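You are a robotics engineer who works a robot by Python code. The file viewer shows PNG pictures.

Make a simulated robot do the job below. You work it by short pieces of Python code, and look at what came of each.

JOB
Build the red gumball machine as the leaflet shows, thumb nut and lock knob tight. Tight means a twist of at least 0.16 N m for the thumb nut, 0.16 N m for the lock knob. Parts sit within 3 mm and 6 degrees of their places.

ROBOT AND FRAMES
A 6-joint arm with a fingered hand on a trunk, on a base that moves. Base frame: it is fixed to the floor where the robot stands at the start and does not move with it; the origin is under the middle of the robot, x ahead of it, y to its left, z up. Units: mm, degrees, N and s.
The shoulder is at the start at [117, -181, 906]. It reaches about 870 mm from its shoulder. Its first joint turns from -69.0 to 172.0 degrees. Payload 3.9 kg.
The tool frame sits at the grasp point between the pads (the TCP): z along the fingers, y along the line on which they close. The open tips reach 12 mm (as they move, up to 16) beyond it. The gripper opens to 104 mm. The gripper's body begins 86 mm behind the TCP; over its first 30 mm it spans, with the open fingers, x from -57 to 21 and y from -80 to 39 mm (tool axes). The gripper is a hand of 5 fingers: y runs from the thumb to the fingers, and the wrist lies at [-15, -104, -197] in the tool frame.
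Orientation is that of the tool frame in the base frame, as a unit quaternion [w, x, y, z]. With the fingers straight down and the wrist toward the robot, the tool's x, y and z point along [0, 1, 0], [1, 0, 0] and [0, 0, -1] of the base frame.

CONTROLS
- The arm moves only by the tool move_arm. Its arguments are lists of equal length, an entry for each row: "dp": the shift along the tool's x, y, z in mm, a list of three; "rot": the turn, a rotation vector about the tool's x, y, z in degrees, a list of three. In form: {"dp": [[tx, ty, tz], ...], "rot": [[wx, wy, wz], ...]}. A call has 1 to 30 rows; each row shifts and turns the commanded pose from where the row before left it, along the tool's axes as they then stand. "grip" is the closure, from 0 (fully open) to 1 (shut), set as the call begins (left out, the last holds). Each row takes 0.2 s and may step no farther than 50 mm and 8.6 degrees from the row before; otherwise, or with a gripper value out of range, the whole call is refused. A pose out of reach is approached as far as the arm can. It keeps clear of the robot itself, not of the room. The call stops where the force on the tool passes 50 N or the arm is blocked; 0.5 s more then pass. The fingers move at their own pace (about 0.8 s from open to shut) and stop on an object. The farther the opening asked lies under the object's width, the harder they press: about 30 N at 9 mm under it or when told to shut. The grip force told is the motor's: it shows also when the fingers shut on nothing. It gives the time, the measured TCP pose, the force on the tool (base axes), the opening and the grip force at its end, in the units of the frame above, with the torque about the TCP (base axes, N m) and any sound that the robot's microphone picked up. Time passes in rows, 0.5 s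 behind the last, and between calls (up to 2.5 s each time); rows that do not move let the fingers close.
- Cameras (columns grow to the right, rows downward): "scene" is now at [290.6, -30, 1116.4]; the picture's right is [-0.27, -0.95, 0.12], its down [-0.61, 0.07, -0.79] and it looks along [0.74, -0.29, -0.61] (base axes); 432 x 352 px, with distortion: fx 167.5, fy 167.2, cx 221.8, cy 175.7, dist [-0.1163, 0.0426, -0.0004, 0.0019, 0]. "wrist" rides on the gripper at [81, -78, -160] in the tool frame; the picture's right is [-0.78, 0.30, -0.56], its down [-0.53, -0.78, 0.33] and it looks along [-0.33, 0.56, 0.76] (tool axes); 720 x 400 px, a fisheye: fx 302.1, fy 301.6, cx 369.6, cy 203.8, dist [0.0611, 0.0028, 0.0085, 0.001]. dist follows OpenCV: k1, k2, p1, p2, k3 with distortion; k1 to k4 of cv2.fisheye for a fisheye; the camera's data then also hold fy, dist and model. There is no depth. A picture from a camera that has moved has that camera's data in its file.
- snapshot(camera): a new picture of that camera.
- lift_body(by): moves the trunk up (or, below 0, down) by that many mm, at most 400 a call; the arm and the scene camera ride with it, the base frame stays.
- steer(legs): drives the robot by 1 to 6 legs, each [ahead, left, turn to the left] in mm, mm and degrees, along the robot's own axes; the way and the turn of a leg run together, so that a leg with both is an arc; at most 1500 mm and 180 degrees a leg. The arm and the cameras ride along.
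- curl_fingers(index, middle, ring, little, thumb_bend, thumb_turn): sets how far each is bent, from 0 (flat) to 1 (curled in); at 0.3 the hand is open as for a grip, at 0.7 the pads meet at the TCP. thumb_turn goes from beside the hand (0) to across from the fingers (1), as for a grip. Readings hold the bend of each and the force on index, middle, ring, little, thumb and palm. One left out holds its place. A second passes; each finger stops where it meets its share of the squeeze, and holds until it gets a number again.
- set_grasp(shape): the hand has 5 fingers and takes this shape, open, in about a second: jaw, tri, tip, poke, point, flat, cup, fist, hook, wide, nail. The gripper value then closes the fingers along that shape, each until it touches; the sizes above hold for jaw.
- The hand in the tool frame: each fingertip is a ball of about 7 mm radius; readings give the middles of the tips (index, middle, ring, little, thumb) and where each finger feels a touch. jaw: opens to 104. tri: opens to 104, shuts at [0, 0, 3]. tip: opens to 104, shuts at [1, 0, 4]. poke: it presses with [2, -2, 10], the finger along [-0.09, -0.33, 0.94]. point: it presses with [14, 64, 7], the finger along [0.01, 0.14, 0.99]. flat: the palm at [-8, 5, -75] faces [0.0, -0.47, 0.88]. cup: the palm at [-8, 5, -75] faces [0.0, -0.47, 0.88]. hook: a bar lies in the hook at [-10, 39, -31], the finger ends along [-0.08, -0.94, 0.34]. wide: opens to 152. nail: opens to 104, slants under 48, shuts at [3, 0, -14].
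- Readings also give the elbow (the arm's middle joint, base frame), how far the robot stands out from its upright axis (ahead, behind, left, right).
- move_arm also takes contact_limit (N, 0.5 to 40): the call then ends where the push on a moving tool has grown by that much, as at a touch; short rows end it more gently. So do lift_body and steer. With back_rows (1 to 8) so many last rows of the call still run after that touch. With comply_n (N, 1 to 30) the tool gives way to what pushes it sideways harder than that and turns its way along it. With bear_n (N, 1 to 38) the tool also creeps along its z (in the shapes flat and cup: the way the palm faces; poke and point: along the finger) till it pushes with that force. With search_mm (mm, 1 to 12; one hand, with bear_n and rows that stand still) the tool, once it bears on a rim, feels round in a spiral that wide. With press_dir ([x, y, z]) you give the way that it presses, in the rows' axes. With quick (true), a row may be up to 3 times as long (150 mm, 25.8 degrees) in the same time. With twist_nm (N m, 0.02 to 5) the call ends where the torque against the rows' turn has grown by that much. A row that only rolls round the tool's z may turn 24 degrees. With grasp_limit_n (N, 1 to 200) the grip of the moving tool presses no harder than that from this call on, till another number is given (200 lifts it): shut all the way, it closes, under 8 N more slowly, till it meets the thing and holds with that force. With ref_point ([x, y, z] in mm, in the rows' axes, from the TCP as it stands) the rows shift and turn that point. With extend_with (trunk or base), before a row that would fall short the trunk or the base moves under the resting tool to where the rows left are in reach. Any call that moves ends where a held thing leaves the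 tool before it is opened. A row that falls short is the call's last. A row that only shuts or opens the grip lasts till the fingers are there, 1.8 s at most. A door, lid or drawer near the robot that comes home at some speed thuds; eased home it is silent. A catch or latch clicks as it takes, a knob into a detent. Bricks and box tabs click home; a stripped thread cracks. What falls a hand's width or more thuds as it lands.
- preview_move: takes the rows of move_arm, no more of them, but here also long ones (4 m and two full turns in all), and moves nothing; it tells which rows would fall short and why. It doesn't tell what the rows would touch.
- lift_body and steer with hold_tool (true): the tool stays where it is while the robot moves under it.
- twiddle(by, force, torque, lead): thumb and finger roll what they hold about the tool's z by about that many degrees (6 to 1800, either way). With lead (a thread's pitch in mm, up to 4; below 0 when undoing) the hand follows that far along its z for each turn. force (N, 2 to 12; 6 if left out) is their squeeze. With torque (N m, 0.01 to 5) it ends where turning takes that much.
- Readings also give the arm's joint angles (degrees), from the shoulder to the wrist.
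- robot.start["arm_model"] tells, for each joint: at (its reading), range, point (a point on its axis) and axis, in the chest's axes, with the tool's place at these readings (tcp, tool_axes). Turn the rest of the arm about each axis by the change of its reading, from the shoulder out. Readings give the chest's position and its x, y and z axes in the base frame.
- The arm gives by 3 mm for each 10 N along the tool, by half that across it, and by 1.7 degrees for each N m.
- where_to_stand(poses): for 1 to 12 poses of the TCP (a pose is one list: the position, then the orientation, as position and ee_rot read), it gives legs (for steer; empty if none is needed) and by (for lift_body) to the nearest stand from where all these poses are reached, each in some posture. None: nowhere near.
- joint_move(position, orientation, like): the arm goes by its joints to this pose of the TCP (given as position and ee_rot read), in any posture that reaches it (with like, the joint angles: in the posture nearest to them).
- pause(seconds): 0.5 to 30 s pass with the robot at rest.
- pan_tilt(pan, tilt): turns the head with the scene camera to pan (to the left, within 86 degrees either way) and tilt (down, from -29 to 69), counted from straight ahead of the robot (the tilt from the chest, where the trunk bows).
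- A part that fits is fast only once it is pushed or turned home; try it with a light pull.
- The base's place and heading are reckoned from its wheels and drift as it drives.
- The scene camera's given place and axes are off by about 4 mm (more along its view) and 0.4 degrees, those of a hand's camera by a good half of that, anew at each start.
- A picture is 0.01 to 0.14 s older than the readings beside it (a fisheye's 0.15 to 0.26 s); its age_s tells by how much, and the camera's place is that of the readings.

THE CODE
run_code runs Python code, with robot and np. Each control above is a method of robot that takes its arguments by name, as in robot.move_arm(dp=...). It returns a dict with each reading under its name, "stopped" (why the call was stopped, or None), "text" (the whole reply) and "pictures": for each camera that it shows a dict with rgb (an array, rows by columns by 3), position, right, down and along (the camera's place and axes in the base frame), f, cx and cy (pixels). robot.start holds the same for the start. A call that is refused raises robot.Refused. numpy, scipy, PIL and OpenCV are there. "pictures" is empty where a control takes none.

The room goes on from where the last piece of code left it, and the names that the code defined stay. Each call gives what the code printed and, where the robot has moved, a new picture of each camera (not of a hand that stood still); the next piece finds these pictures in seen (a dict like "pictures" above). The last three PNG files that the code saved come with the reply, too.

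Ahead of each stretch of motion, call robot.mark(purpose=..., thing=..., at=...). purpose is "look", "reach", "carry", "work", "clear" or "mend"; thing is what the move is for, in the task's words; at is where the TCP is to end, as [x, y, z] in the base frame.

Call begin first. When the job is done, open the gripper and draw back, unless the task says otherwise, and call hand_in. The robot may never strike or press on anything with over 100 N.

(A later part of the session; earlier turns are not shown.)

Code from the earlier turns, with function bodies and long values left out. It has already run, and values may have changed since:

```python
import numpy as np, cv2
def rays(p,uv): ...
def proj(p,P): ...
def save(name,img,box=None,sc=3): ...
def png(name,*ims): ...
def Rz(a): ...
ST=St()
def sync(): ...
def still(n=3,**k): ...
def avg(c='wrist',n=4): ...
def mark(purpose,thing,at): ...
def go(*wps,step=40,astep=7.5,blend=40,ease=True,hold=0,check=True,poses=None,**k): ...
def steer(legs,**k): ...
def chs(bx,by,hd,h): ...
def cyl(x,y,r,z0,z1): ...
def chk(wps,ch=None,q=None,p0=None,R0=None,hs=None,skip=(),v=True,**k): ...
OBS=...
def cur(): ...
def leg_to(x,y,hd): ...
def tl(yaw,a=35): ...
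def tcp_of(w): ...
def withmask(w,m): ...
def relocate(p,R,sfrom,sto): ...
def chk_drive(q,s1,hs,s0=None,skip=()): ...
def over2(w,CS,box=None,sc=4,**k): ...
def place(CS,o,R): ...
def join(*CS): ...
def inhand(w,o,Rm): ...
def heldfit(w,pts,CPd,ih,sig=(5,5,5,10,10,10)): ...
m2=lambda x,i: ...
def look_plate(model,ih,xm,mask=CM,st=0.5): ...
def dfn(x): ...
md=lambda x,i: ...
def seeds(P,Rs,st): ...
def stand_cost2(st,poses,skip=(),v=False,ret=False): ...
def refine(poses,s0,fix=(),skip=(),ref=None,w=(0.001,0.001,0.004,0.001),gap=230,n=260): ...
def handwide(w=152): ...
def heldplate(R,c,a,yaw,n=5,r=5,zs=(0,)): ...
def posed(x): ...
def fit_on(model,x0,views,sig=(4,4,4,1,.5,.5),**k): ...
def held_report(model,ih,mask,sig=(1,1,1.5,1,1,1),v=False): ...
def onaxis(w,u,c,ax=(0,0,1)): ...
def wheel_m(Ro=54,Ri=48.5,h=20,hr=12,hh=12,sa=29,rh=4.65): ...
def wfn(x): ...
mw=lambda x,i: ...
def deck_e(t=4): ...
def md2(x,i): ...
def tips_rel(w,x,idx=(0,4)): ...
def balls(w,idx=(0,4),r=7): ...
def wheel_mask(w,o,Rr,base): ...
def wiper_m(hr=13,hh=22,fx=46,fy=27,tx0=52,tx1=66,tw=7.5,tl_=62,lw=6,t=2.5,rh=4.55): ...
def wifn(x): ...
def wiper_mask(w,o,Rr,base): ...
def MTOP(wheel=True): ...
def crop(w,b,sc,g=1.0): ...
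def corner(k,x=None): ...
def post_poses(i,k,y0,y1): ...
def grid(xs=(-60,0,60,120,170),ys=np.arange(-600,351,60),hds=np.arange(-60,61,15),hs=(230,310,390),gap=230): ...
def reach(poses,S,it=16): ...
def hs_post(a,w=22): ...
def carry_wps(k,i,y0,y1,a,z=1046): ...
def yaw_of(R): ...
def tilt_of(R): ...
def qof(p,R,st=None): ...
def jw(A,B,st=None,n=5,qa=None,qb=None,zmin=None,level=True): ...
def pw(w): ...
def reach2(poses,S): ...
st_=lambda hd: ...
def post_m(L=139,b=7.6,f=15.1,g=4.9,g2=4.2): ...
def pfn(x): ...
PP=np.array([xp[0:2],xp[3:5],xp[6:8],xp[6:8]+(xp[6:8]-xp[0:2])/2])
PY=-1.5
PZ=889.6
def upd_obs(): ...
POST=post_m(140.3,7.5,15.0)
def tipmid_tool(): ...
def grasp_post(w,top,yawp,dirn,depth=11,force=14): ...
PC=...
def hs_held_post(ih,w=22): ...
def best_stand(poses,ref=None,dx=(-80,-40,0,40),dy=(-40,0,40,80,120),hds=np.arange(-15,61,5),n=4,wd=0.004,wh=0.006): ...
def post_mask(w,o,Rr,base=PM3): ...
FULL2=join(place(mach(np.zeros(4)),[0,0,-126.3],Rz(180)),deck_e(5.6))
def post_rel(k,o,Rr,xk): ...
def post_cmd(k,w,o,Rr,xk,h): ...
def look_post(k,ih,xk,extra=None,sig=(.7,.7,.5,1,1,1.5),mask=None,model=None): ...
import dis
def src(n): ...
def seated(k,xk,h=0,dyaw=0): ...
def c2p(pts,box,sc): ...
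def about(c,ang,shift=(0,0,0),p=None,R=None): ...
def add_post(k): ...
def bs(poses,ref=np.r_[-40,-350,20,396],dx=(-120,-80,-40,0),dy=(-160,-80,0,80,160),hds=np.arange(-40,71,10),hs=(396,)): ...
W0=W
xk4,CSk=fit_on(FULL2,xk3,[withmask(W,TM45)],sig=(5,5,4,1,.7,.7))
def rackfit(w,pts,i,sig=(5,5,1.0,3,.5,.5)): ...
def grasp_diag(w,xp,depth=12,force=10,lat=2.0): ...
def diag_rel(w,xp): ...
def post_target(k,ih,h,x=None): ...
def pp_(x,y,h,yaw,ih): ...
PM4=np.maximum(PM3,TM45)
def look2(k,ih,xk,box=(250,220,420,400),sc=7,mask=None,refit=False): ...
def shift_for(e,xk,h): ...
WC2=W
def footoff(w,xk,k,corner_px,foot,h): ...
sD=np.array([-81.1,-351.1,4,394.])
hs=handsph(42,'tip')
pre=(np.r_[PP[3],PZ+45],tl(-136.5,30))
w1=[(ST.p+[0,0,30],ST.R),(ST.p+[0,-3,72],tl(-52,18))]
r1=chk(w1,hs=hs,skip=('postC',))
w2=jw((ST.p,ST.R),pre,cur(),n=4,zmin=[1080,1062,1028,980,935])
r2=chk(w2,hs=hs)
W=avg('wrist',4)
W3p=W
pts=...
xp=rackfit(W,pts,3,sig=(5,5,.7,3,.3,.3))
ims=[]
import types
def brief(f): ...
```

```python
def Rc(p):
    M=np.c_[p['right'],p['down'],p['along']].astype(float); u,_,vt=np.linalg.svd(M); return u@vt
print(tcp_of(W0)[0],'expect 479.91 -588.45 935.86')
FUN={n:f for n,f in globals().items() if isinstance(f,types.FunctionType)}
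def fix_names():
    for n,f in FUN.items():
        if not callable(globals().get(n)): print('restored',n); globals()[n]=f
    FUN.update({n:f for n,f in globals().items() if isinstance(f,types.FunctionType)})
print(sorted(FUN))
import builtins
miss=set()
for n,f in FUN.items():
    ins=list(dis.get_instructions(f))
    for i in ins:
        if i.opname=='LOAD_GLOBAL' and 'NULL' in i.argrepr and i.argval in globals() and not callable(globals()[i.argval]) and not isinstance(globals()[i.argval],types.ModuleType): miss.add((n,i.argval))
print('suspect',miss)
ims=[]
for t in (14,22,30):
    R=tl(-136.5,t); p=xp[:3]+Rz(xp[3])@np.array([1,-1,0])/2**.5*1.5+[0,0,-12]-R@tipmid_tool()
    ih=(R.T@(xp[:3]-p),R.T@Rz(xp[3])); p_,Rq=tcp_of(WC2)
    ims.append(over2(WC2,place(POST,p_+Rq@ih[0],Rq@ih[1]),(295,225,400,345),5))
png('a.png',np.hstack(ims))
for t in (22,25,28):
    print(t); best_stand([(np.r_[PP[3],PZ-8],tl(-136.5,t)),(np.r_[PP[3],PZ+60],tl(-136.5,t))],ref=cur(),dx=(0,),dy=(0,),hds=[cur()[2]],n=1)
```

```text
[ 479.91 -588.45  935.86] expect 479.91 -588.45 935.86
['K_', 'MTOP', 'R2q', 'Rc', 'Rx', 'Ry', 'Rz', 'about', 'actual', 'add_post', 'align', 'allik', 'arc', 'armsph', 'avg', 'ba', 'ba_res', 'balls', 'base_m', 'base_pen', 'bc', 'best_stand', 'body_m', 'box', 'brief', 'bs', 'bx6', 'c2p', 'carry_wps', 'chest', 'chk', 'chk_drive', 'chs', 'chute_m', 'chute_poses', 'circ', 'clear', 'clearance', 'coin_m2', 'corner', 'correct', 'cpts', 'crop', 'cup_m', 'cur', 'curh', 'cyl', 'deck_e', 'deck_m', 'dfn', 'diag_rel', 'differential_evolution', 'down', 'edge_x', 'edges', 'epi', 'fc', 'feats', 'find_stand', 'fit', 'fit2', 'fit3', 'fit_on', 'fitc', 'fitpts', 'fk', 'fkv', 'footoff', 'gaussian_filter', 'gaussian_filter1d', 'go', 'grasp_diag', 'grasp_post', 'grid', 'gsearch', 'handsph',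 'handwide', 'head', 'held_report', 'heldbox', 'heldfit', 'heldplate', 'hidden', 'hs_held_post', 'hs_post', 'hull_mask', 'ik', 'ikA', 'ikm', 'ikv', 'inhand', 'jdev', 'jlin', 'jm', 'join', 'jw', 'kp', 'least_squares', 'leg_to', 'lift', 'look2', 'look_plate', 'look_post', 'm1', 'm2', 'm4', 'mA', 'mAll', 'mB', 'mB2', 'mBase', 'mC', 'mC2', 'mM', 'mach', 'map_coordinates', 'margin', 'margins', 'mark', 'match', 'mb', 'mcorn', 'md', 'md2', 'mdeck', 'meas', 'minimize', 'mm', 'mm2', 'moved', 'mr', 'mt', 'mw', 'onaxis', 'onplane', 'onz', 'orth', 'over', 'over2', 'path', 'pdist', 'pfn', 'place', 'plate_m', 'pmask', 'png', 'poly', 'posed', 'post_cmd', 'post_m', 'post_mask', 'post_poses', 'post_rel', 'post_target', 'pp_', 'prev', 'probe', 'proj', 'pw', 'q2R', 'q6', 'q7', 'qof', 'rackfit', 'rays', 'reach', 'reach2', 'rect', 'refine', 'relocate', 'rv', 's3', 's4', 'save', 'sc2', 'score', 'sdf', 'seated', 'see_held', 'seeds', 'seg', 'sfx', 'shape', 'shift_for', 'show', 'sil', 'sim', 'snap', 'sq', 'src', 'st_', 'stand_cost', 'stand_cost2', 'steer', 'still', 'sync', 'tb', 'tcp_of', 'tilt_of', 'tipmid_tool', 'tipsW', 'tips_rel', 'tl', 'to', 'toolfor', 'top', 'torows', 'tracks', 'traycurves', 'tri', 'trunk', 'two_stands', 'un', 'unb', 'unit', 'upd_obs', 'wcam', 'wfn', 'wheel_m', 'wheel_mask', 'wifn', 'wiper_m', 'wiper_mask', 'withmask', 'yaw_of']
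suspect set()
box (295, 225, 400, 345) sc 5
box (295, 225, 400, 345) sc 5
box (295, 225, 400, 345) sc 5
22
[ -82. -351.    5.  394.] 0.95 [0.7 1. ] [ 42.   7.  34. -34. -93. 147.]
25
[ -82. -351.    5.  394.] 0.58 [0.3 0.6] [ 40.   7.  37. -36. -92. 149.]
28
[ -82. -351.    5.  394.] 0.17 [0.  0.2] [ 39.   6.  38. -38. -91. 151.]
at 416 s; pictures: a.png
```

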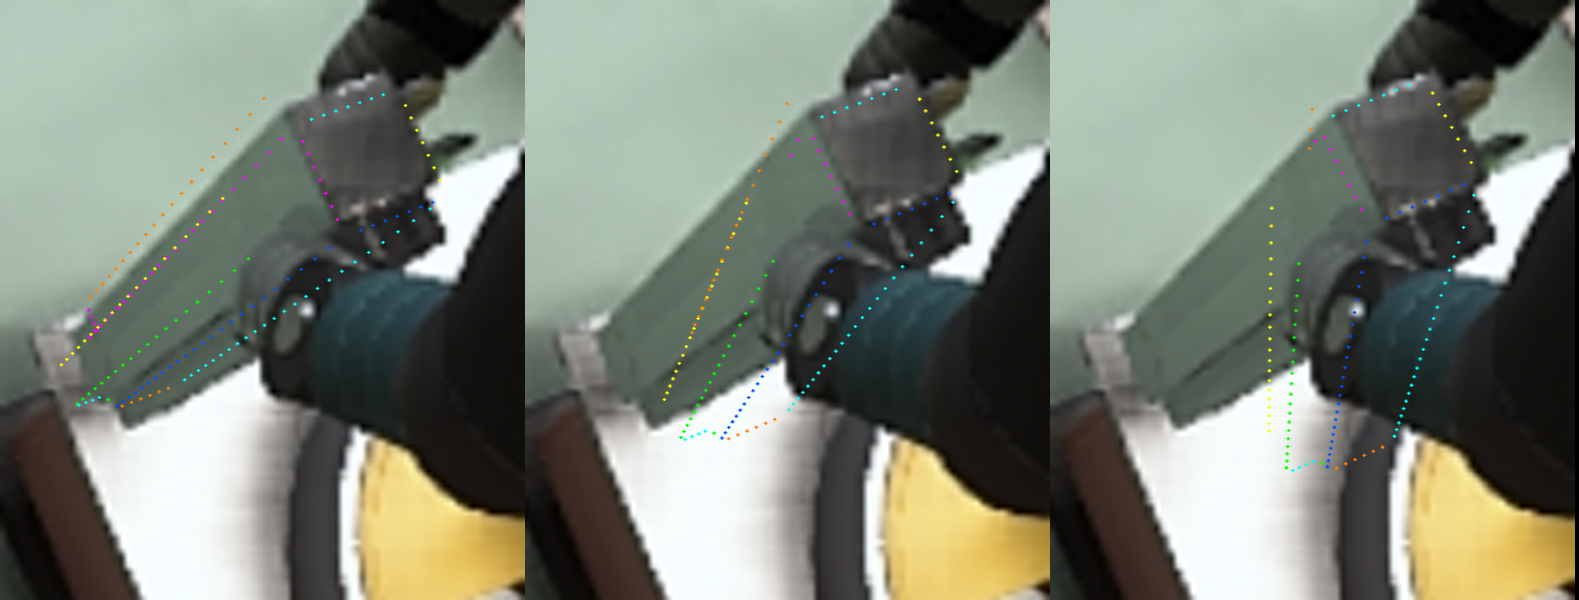

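```python
W=grasp_diag(W3p,xp,lat=1.6)
png('a.png',over2(W,place(POST,*posed(xp)),(310,210,420,345),8))
```

```text
move [ -3.09  -1.84 -53.05]
t 418.4 stop None | p [ 470.1 -740.1  882.3] err [-1.16  3.09  0.75] rerr [-0.1   0.03  0.03] | F [-0.4, 0.9, -0.4] M [-0.01, -0.03, 0.02] | w 42.4 gf 0.1 [0.0, 0.1, 0.0, 0.0, 0.1, 0.1] | q [37.2, 5.0, 0.0, 40.2, -40.7, -90.8, 152.0]
   > joints allow a turn about the tool's z of: [20.0, -310.0]
box (310, 210, 420, 345) sc 8
at 418 s; pictures: scene, wrist, a.png
```

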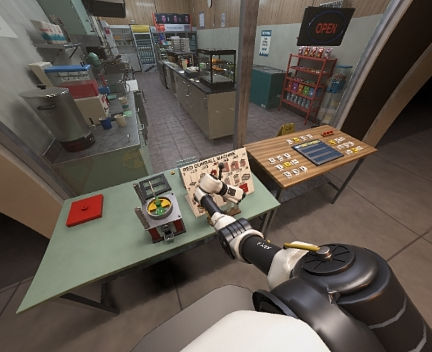

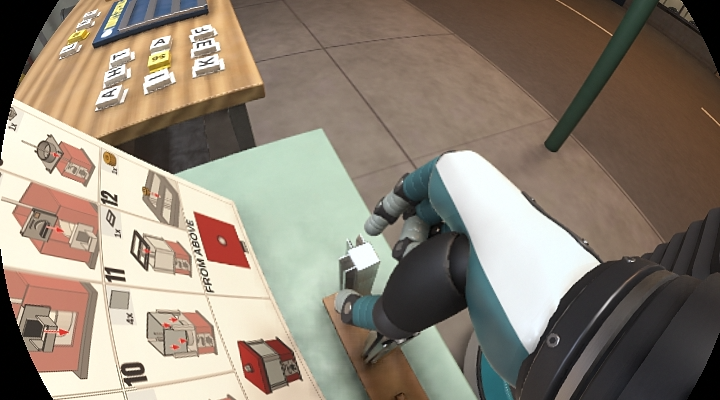

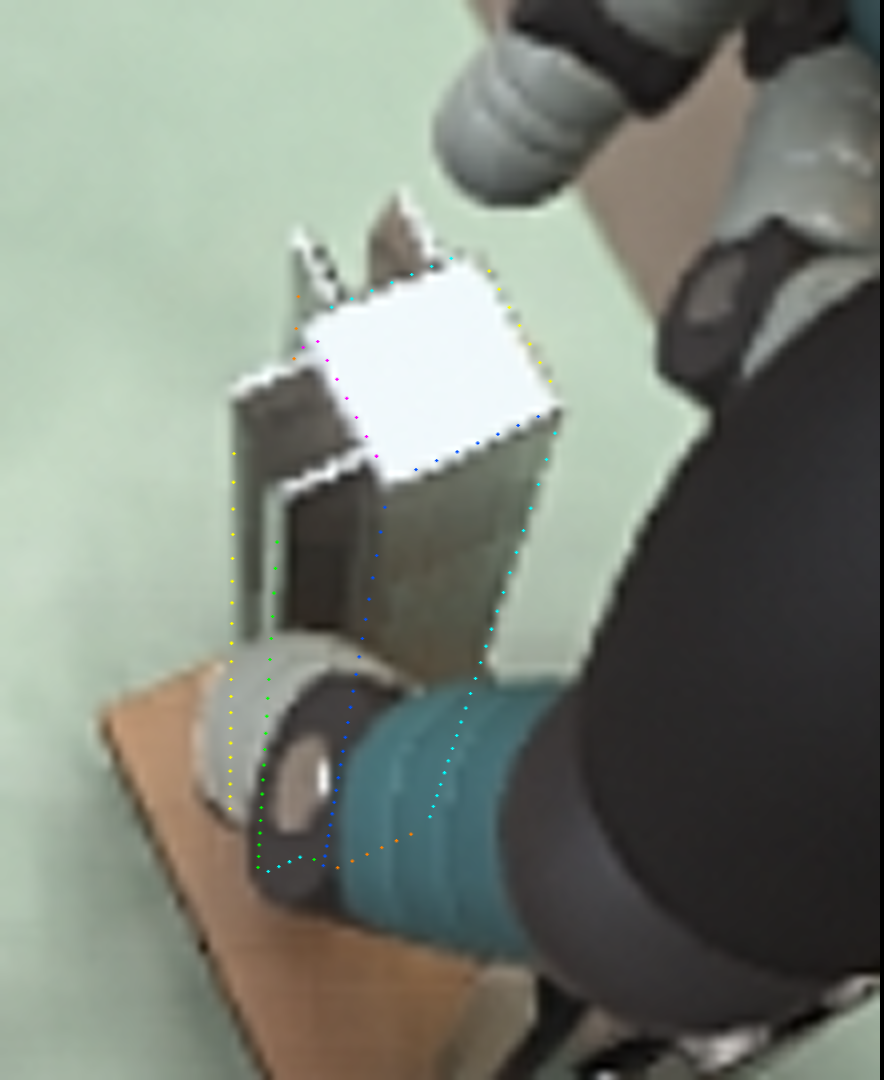

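```python
pts=c2p({'c':(303,325),'d':(475,252),'a':(563,408),'b':(388,483),'y2':(294,230),'y1':(402,188),'x2':(228,392),'x1':(275,490)},(310,210),8)
xp1=rackfit(W,pts,3,sig=(5,5,.7,3,.3,.3)); m=diag_rel(W,xp1)
d=Rz(xp1[3]+45)@np.array([-m[0],-m[1]-1.8,0]); print(d)
if np.linalg.norm(d)>1.0: go((ST.p+d,ST.R),step=2,blend=1)
W=avg('wrist',2); diag_rel(W,xp1)
r=still(1,grip=1,grasp_limit_n=11); r=still(3); print(r['fingertips'],r['touch'])
W=avg('wrist',4)
png('a.png',over2(W,place(POST,*posed(xp1)),(310,210,420,345),8))
```

```text
corners x [ 472.74 -741.18  889.82   -2.19    0.02    0.03] res 0.6
along,lat,z [  0.13   1.18 -10.32] yaw -134.30398756422642
[ 0.33 -0.54  0.  ]
along,lat,z [  0.13   1.18 -10.32] yaw -134.30398756422642
t 420.1 stop None | p [ 470.2 -740.2  882.2] err [-1.06  2.99  0.65] rerr [-0.1   0.03  0.03] | F [-0.3, -0.5, -0.4] M [0.03, 0.02, 0.0] | w 18.5 gf 10.9 [10.7, 0.1, 0.0, 0.1, 10.4, 0.1] | q [37.2, 5.0, 0.0, 40.3, -40.7, -90.8, 152.0]
   > mean force: [-0.02, 0.06, -0.08]
   > touch: [[0.7, 11.5, 3.3], -, -, -, [0.2, -11.9, 2.1]]
   > joints allow a turn about the tool's z of: [20.0, -310.0]
t 421.0 stop None | p [ 470.3 -740.2  882.2] err [-0.96  2.99  0.65] rerr [-0.1   0.03  0.03] | F [-0.2, -0.5, -0.6] M [-0.01, 0.01, -0.03] | w 18.4 gf 10.9 [10.7, 0.0, 0.0, 0.0, 10.1, 0.1] | q [37.2, 5.0, 0.0, 40.2, -40.7, -90.8, 152.0]
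   > mean force: [0.06, -0.22, -0.1]
   > touch: [[-0.5, 11.9, 4.2], -, -, -, [-0.3, -11.4, 1.7]]
   > joints allow a turn about the tool's z of: [20.0, -310.0]
[[-0.2, 14.7, 4.1], [-8.6, -1.9, -58.4], [-25.1, -6.8, -64.8], [-37.1, -6.7, -69.8], [-0.1, -16.5, 2.7]] [[-0.5, 11.9, 4.2], None, None, None, [-0.3, -11.4, 1.7]]
box (310, 210, 420, 345) sc 8
at 421 s; pictures: scene, wrist, a.png
```

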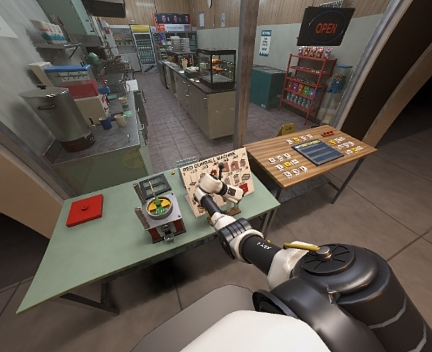

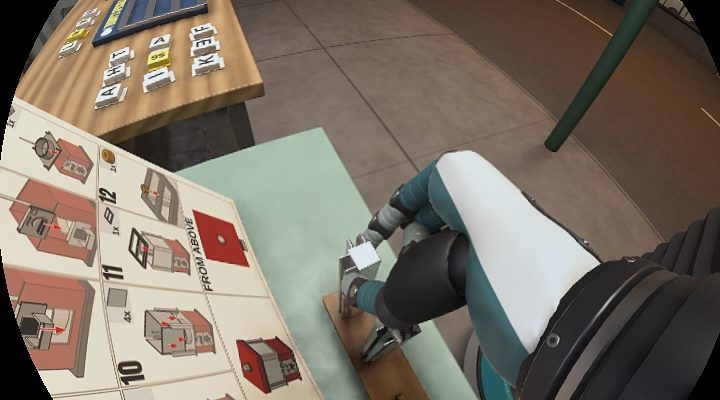

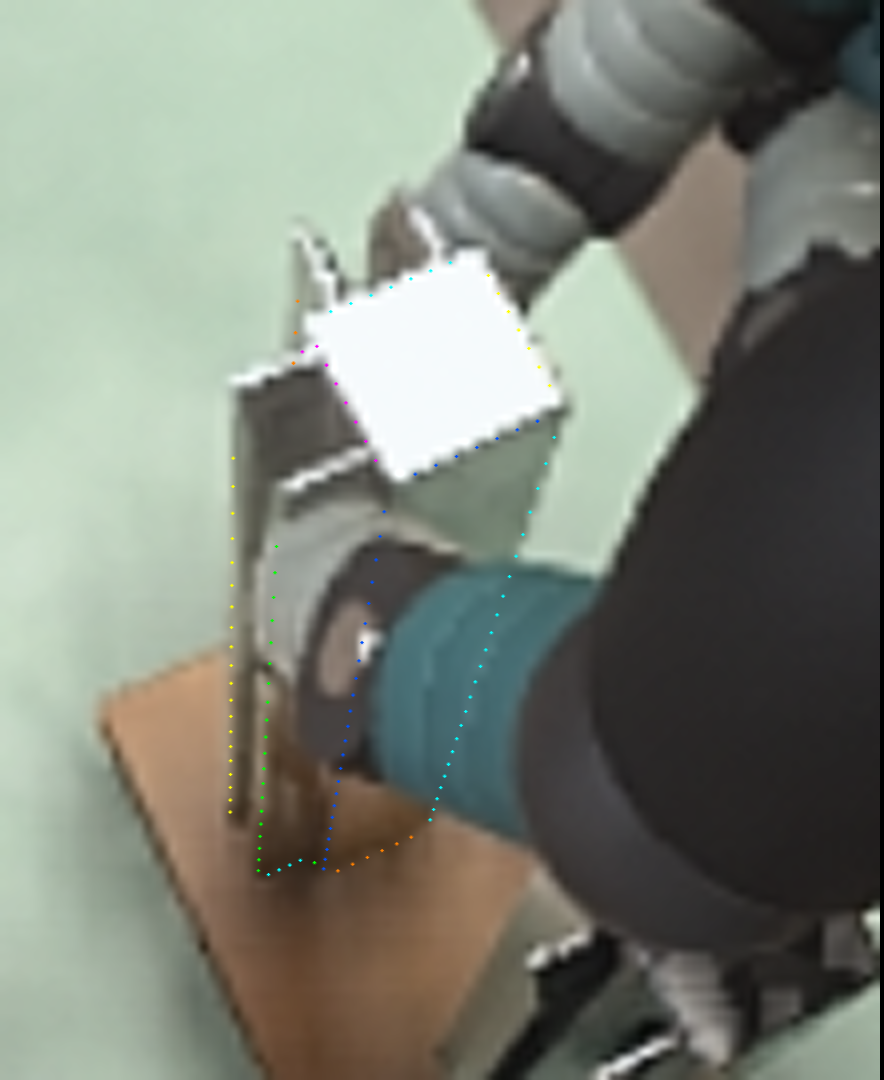

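```python
fix_names()
ihD=inhand(W,*posed(xp1+[.3,-.3,0,0,0,0])); ihD=inhand(W,*posed(xp1)); print(ihD)
hs=hs_held_post(ihD,20)
OBS['posts']=cyl(PP[2][0]-1.5,PP[2][1],14,742,890)
sD2=np.array([-48,-360,30,394.])
T=post_target('D',ihD,27); print(T[0],yaw_of(T[1]),tilt_of(T[1]))
w1=[(ST.p+[0,0,40],ST.R),pp_(478,-742,-40,22,ihD),pp_(480,-730,30,60,ihD),pp_(485,-700,45,100,ihD)]; pw(w1)
r1=chk(w1,hs=hs)
chk_drive(r1['q'],sD2,hs)
p2,R2=relocate(*w1[-1],cur(),sD2); print(p2,yaw_of(R2))
w2=jw((p2,R2),T,sD2,n=3,zmin=[p2[2],p2[2],T[0][2]+12,T[0][2]]); pw(w2)
r2=chk(w2,ch=chs(*sD2),q=r1['q'],p0=p2,R0=R2,hs=hs)
print(tilt_of(w2[0][1]))
```

```text
(array([ 4.44, -0.64, -6.01]), array([[ 0.62, -0.6 ,  0.5 ],
       [-0.7 , -0.72,  0.  ],
       [ 0.36, -0.35, -0.87]]))
[ 642.28 -431.9  1039.38] 42.50099119604035 30.068426746428422
[((471, -743, 921), -136), ((476, -742, 972), -112), ((479, -730, 1042), -74), ((485, -701, 1057), -34)]
err 0.0 sv 58 margin 19 dq 12 q [ 13.  39. 107.  30. -71.  60.] {'posts': (7, 28), 'table': (8, 44), 'leaflet': (57, 44), 'pin-1-1': (169, 0)}
drive {'ring': (20, 44), 'pin1-1': (31, 44), 'posts': (32, 44), 'leaflet': (39, 44)} basepen 0
[ 613.78 -436.44 1057.38] -9.199008803959668
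[((633, -450, 1057), 5), ((640, -448, 1051), 23), ((642, -431, 1039), 42)]
err 0.0 sv 53 margin 30 dq 12 q [ 42.  38.  62.  70. -85. -15.] {'pin1-1': (8, 44), 'deckp': (26, 44), 'ring': (28, 44), 'body': (34, 44)}
30.06842674642843
at 421 s; pictures: none, as the robot has not moved
```

```python
mark('carry','post',T[0]-[0,0,27])
r=go((ST.p+[0,0,22],ST.R),step=7,contact_limit=5)
assert not r['stopped']
r=go((ST.p+[0,0,22],ST.R),*w1[1:],step=30,astep=7)
W=avg('wrist',2); Wm1=W
p,R=tcp_of(W); png('b.png',over2(W,place(POST,p+R@ihD[0],R@ihD[1]),(310,210,420,345),8))
assert r['finger_force']>6
r=steer([leg_to(*sD2[:3])]); sync(); print(cur())
W=avg('wrist',4); p,R=tcp_of(W); o_,R_=p+R@ihD[0],R@ihD[1]
xk,CSk=fit_on(FULL2,xk4,[withmask(W,post_mask(W,o_,R_,PM4))],sig=(6,6,3,1,.7,.7))
png('a.png',over2(W,join(place(POST,o_,R_),CSk),(220,170,480,400),5))
```

```text
t 422.5 stop None | p [ 470.2 -740.9  904.3] err [-1.06  2.29  0.75] rerr [-0.1   0.03  0.03] | F [-0.2, 0.7, -0.3] M [0.0, 0.0, 0.04] | w 18.4 gf 10.6 [10.6, 0.0, 0.0, 0.0, 10.3, 0.0] | q [36.2, 5.2, 0.0, 46.3, -40.6, -94.5, 148.7]
   > touch: [[-0.1, 10.3, 3.5], -, -, -, [-0.3, -12.4, 2.1]]
   > joints allow a turn about the tool's z of: [30.0, -310.0]
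t 426.3 stop None | p [ 485.7 -699.8 1059.7] err [0.64 1.25 2.32] rerr [-0.37 -0.22 -0.19] | F [0.5, -0.2, -1.0] M [0.0, 0.01, 0.02] | w 18.4 gf 11.0 [10.7, 0.0, 0.1, 0.2, 10.2, 0.1] | q [12.6, 38.4, 0.0, 107.6, 29.0, -71.3, 60.1]
   > touch: [[0.6, 11.5, 4.9], -, -, -, [0.2, -12.2, 1.3]]
   > joints allow a turn about the tool's z of: [60.0, -140.0]
box (310, 210, 420, 345) sc 8
t 428.1 stop None | p [ 611.5 -439.3 1059.7] err [0. 0. 0.] rerr [0. 0. 0.] | F [0.5, 0.0, -1.2] M [0.0, -0.02, 0.01] | w 18.4 gf 11.3 [10.6, 0.1, 0.0, 0.0, 10.1, 0.0] | q [12.6, 38.5, 0.0, 107.6, 28.9, -71.4, 60.2]
   > touch: [[0.6, 10.6, 4.7], -, -, -, [-0.2, -11.5, 2.3]]
   base [-45.1, -361.4, 29.4] chest [-68.6, -376.7, 1343.1] out [564.0, 326.0, 284.0, 479.0]
[ -45.1 -361.4   29.4  394. ]
x [ 564.66 -352.55  880.64  176.99    0.27    0.19] 
 sd [0.15 0.13 0.49 0.17 0.25 0.32] n [174] mad [0.21]
box (220, 170, 480, 400) sc 5
at 428 s; pictures: scene, wrist, b.png, a.png
```

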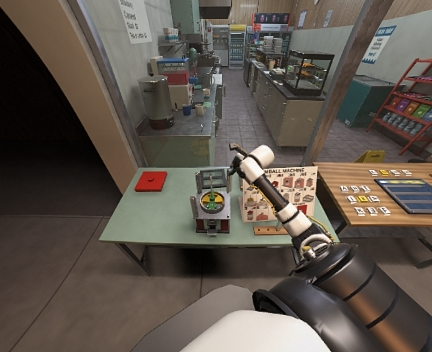

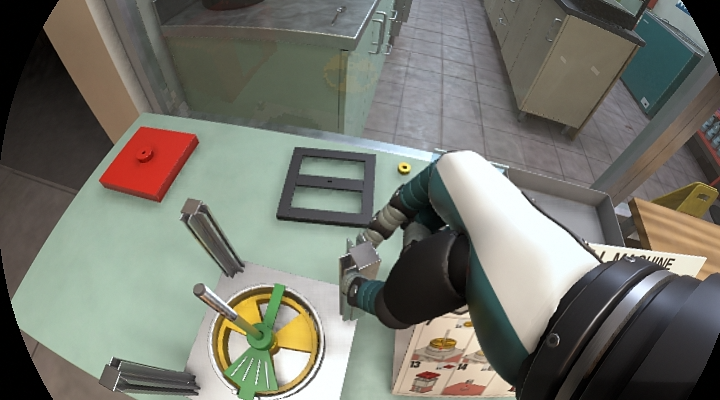

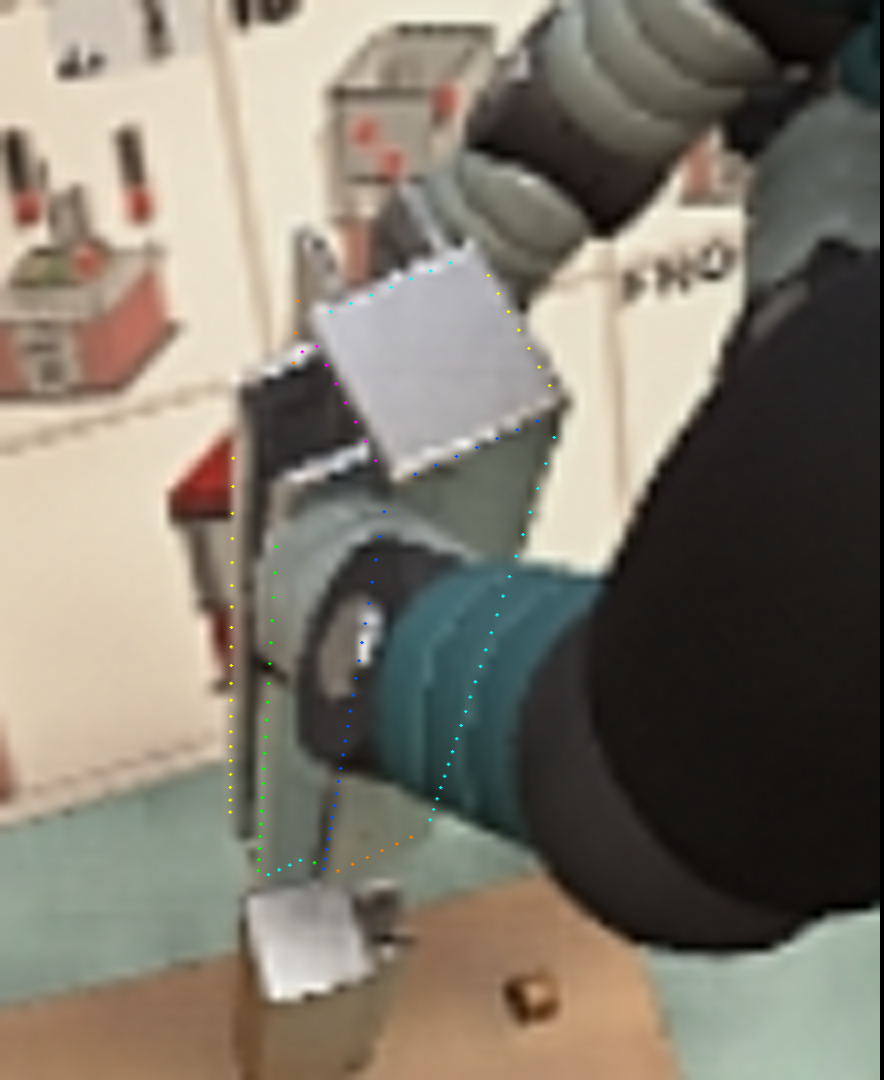

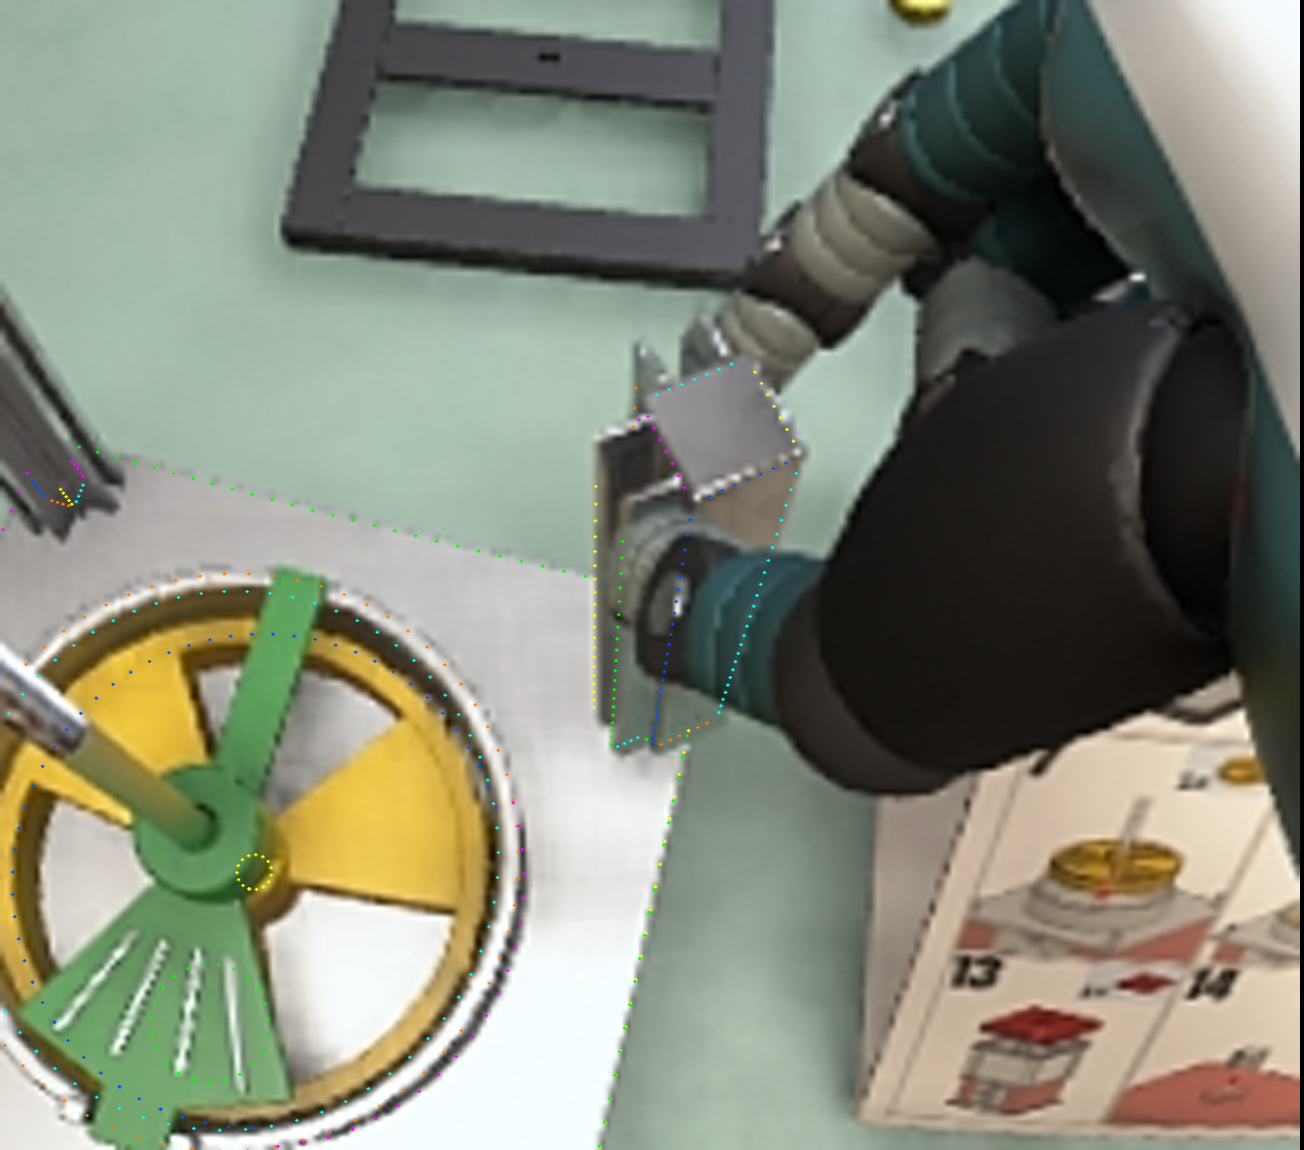

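```python
WD0=W
MC=xk[:2].copy(); MY=xk[3]-180; upd_obs(); add_post('A'); add_post('C')
T=post_target('D',ihD,27)
w2=jw((ST.p,ST.R),T,cur(),n=3,zmin=[ST.p[2],ST.p[2]-3,T[0][2]+10,T[0][2]]); pw(w2)
r2=chk(w2,hs=hs)
r=go(*w2,step=25,astep=6)
W,o_,R_,xk,e=look2('D',ihD,xk,box=(310,270,390,350),sc=14)
save('b.png',W['rgb'],(330,295,370,335),28)
```

```text
[((629, -451, 1056), 4), ((636, -449, 1049), 23), ((639, -434, 1039), 42)]
err 0.0 sv 55 margin 29 dq 12 q [ 42.  38.  63.  69. -86. -14.] {'pin1-1': (8, 44), 'deckp': (26, 44), 'ring': (30, 44), 'body': (34, 44)}
t 430.6 stop None | p [ 639.1 -433.4 1038.5] err [-0.11  1.01 -0.88] rerr [ 0.17  0.25 -0.07] | F [-0.1, 0.2, -0.3] M [0.03, 0.02, 0.0] | w 18.4 gf 11.4 [10.8, 0.0, 0.0, 0.0, 10.1, 0.0] | q [41.7, 37.3, 0.0, 63.1, 69.3, -85.6, -14.3]
   > touch: [[0.7, 11.4, 4.5], -, -, -, [-0.2, -12.0, 1.3]]
   > joints allow a turn about the tool's z of: [120.0, -20.0]
[ 567.56 -350.13  881.45  176.56   -0.39   -0.36]
box (310, 270, 390, 350) sc 14
bottom rel pin [-1.6   0.13 22.35] angles [0.58 0.67 0.31]
at 431 s; pictures: scene, wrist, a.png, b.png
```

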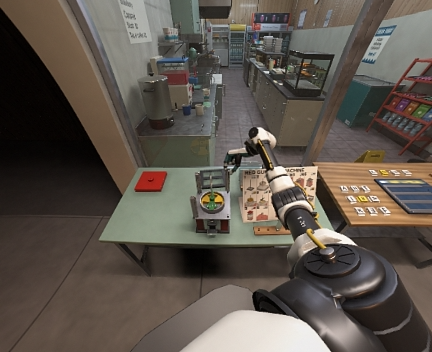

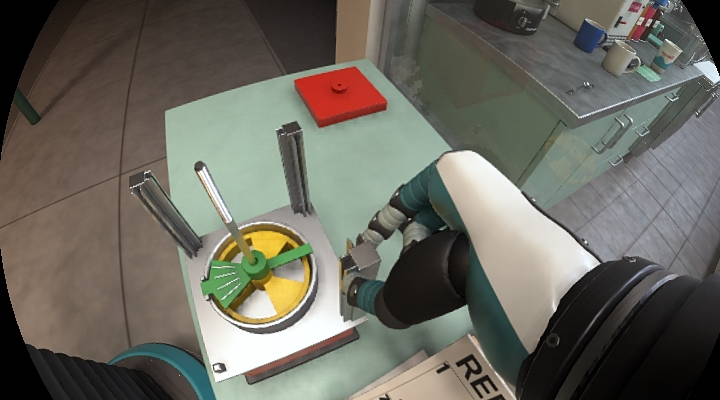

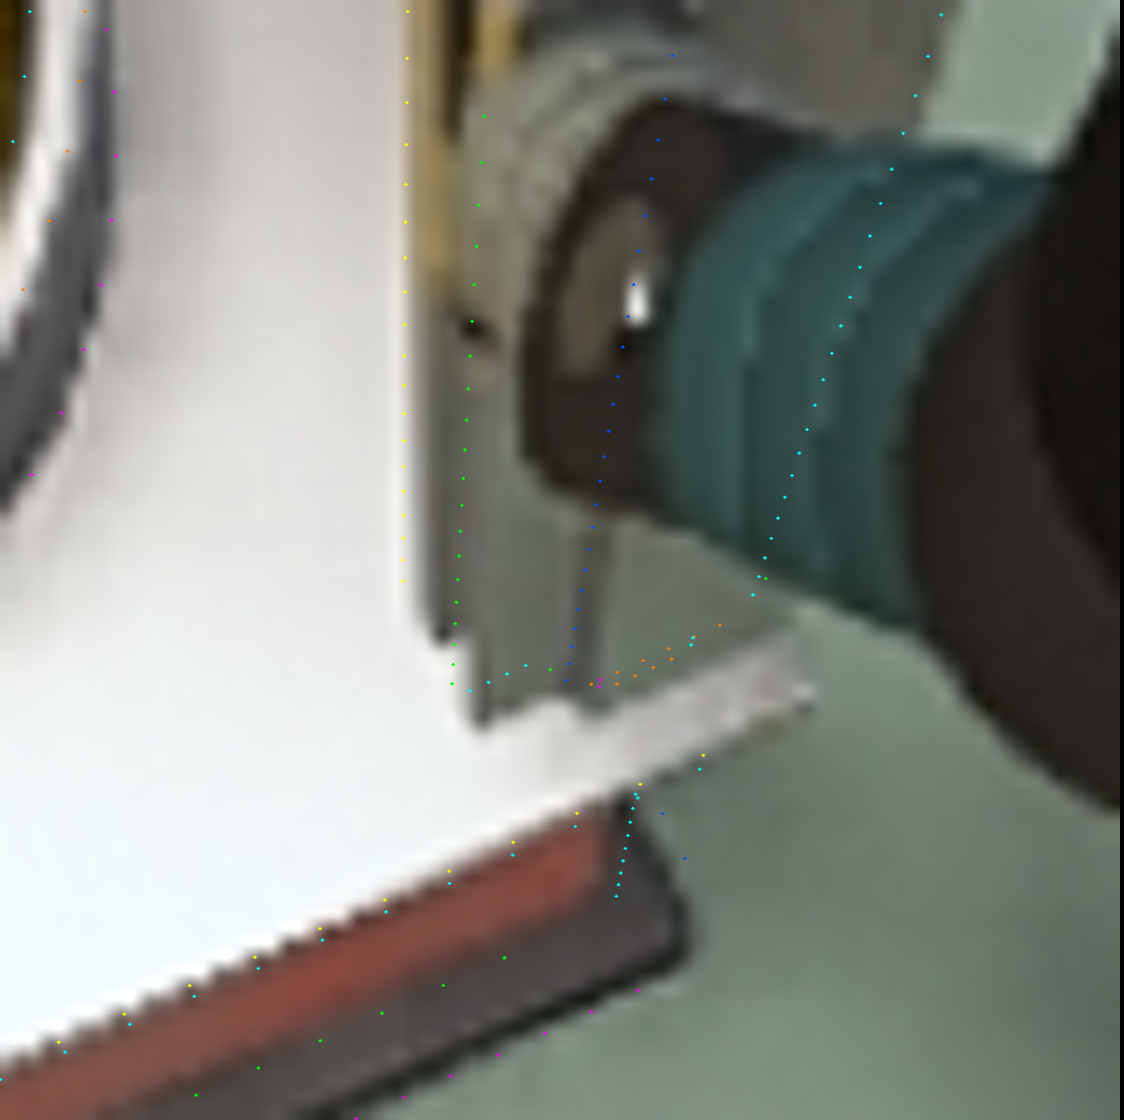

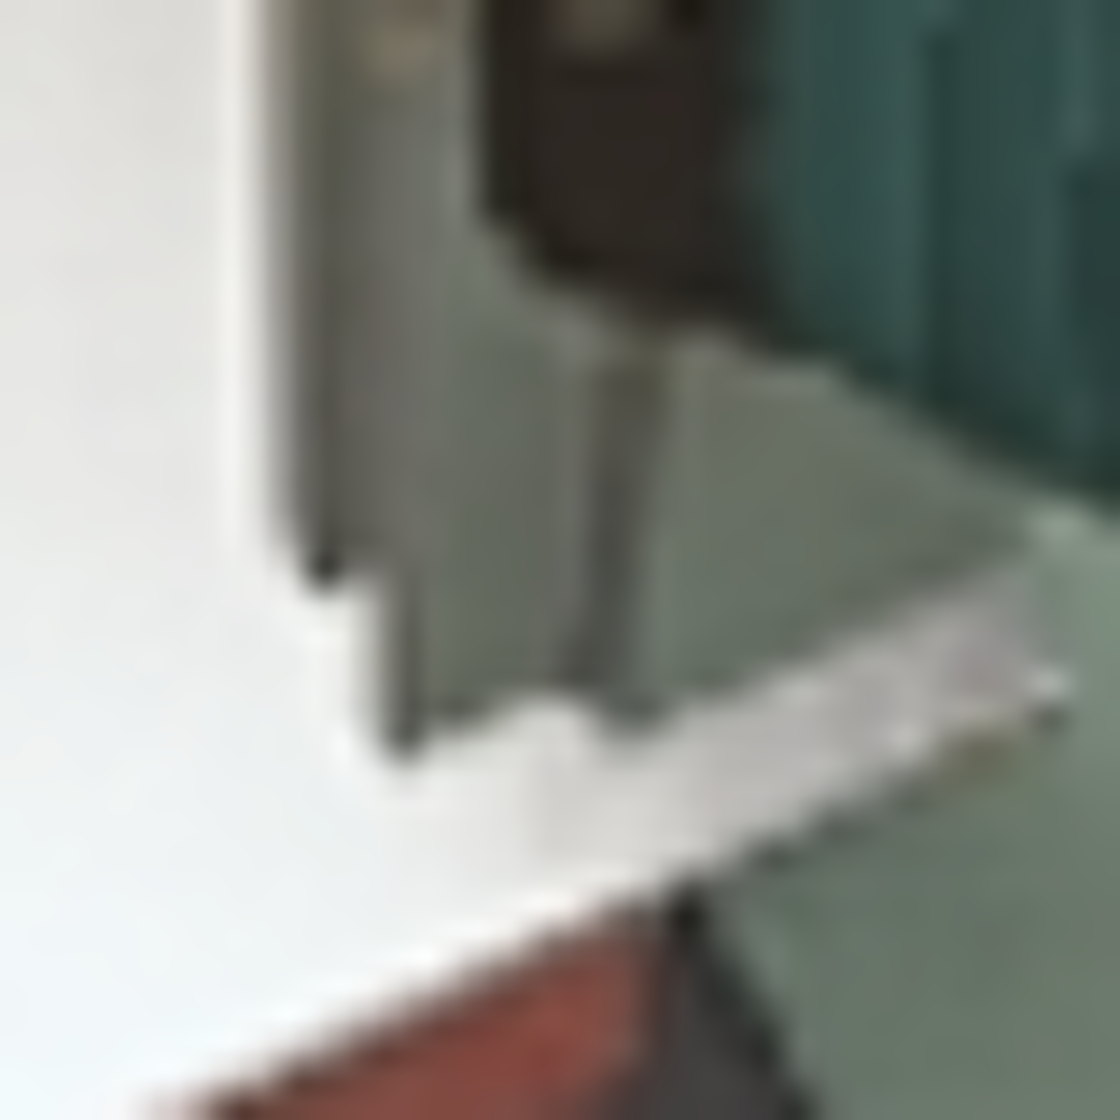

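```python
WD1=W
pd_=c2p({'c':(1078,684),'B':(615,745),'X1':(388,778),'X2':(290,570),'A':(1025,540)},(330,295),28); cc=pd_.pop('c')
for h in (22,25): footoff(W,xk,'D',cc,pd_,h)
pts=dict(pd_); pts.update(c2p({'c':(311,310),'d':(474,243),'a':(570,400),'b':(393,482)},(310,210),8))
o1,R1=heldfit(W,pts,PC,ihD,sig=(1,1,.7,3,3,3)); post_rel('D',o1,R1,xk)
CS=join(place(POST,o1,R1),place(FULL2,*posed(xk)),place(POST,*seated('A',xk)),place(POST,*seated('C',xk)))
png('a.png',over2(W,CS,(120,110,400,400),4.5))
```

```text
D 22 post centre from deck corner (post axes) [[12.5, -9.1], [13.0, -8.1], [13.0, -8.3], [10.5, -9.6]] [12.25 -8.78]  corner rel centre [-89.4  89.1]
D 25 post centre from deck corner (post axes) [[12.8, -8.5], [13.3, -7.5], [13.3, -7.7], [11.0, -9.1]] [12.59 -8.21]  corner rel centre [-89.4  89.1]
corners x [ 0.52  0.15  0.38 -1.23 -0.01  1.24] res 1.4
held [ 639.93 -432.23 1045.48] [  1.02  -0.23 178.11]
bottom rel pin [-0.88 -2.56 22.73] angles [-0.64  0.6   1.55]
box (120, 110, 400, 400) sc 4.5
at 431 s; pictures: a.png
```

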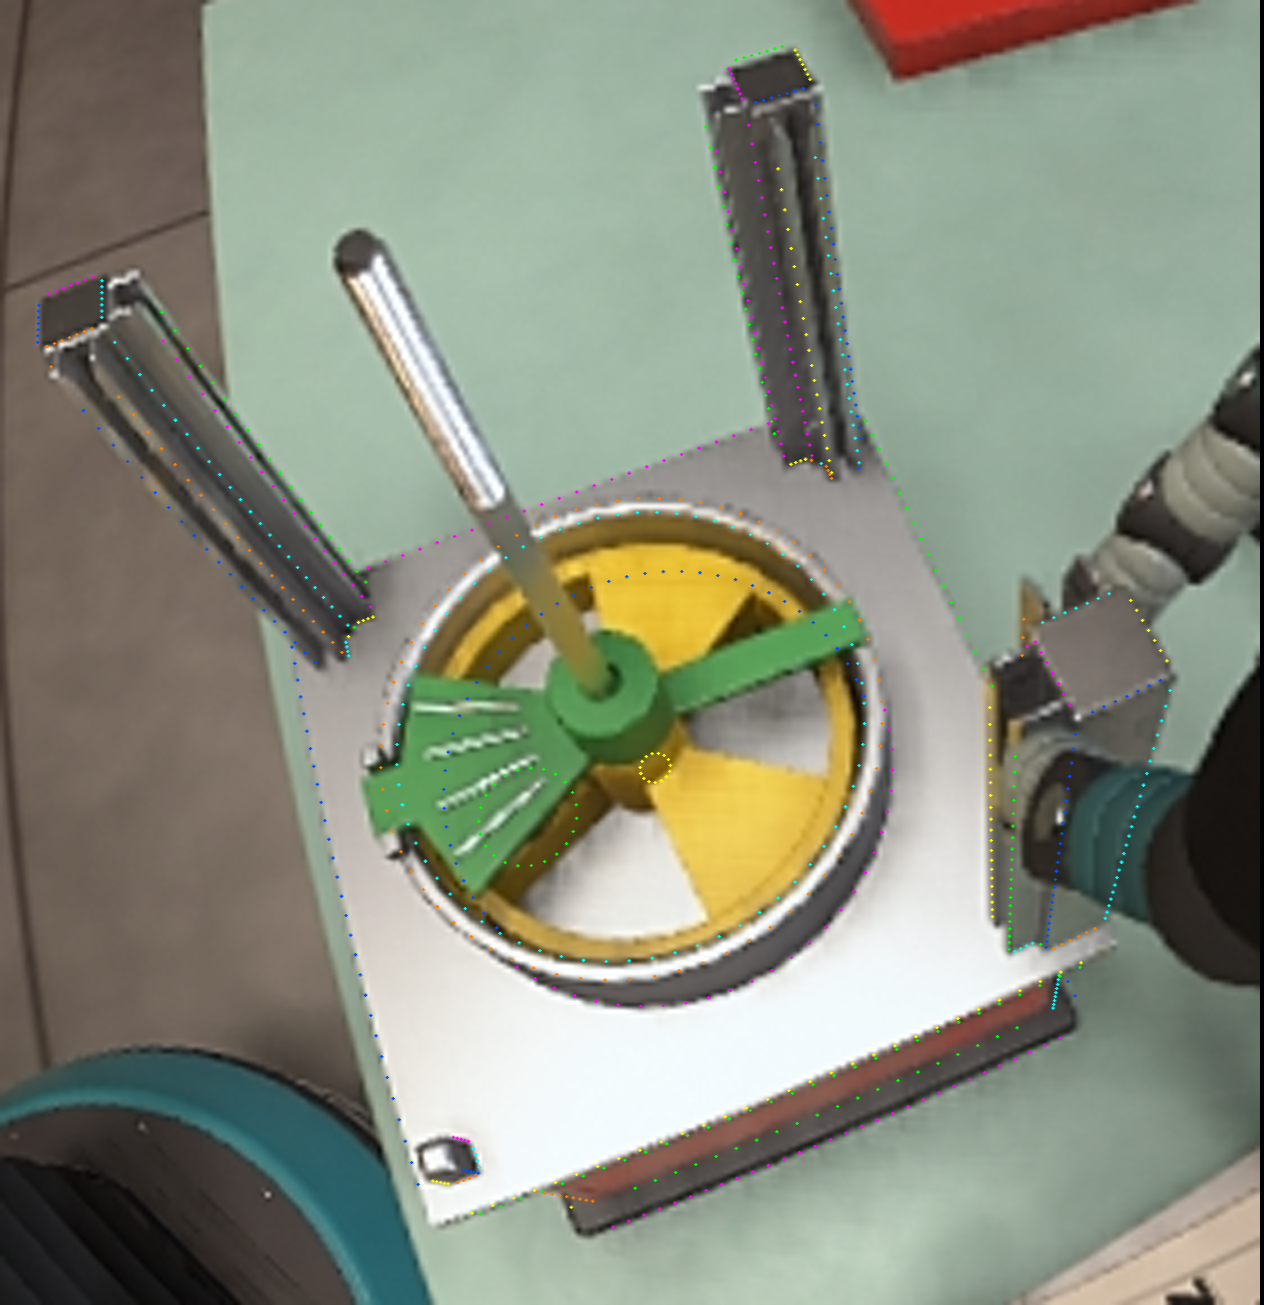

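```python
ihD=inhand(W,o1,R1)
d=Rz(MY)@np.array([.6,3.0,-2.5])
r=go((ST.p+d,ST.R),step=2.5)
W,o_,R_,xk,e=look2('D',ihD,xk,box=(310,270,390,350),sc=14)
save('b.png',W['rgb'],(330,295,370,335),28)
```

```text
t 431.5 stop None | p [ 640.2 -432.  1037.3] err [ 0.24 -0.56  0.42] rerr [ 0.06  0.33 -0.19] | F [-0.2, 0.1, -0.7] M [-0.03, -0.01, 0.02] | w 18.4 gf 10.7 [10.8, 0.0, 0.1, 0.0, 10.0, 0.0] | q [41.9, 36.9, 0.0, 62.8, 68.8, -85.4, -14.4]
   > touch: [[-0.1, 11.2, 3.8], -, -, -, [0.4, -12.2, 2.7]]
   > joints allow a turn about the tool's z of: [110.0, -20.0]
[ 568.49 -350.91  881.51  176.43   -0.33   -0.22]
box (310, 270, 390, 350) sc 14
bottom rel pin [-0.98 -0.69 22.26] angles [-0.69  0.46  1.61]
at 432 s; pictures: scene, wrist, a.png, b.png
```

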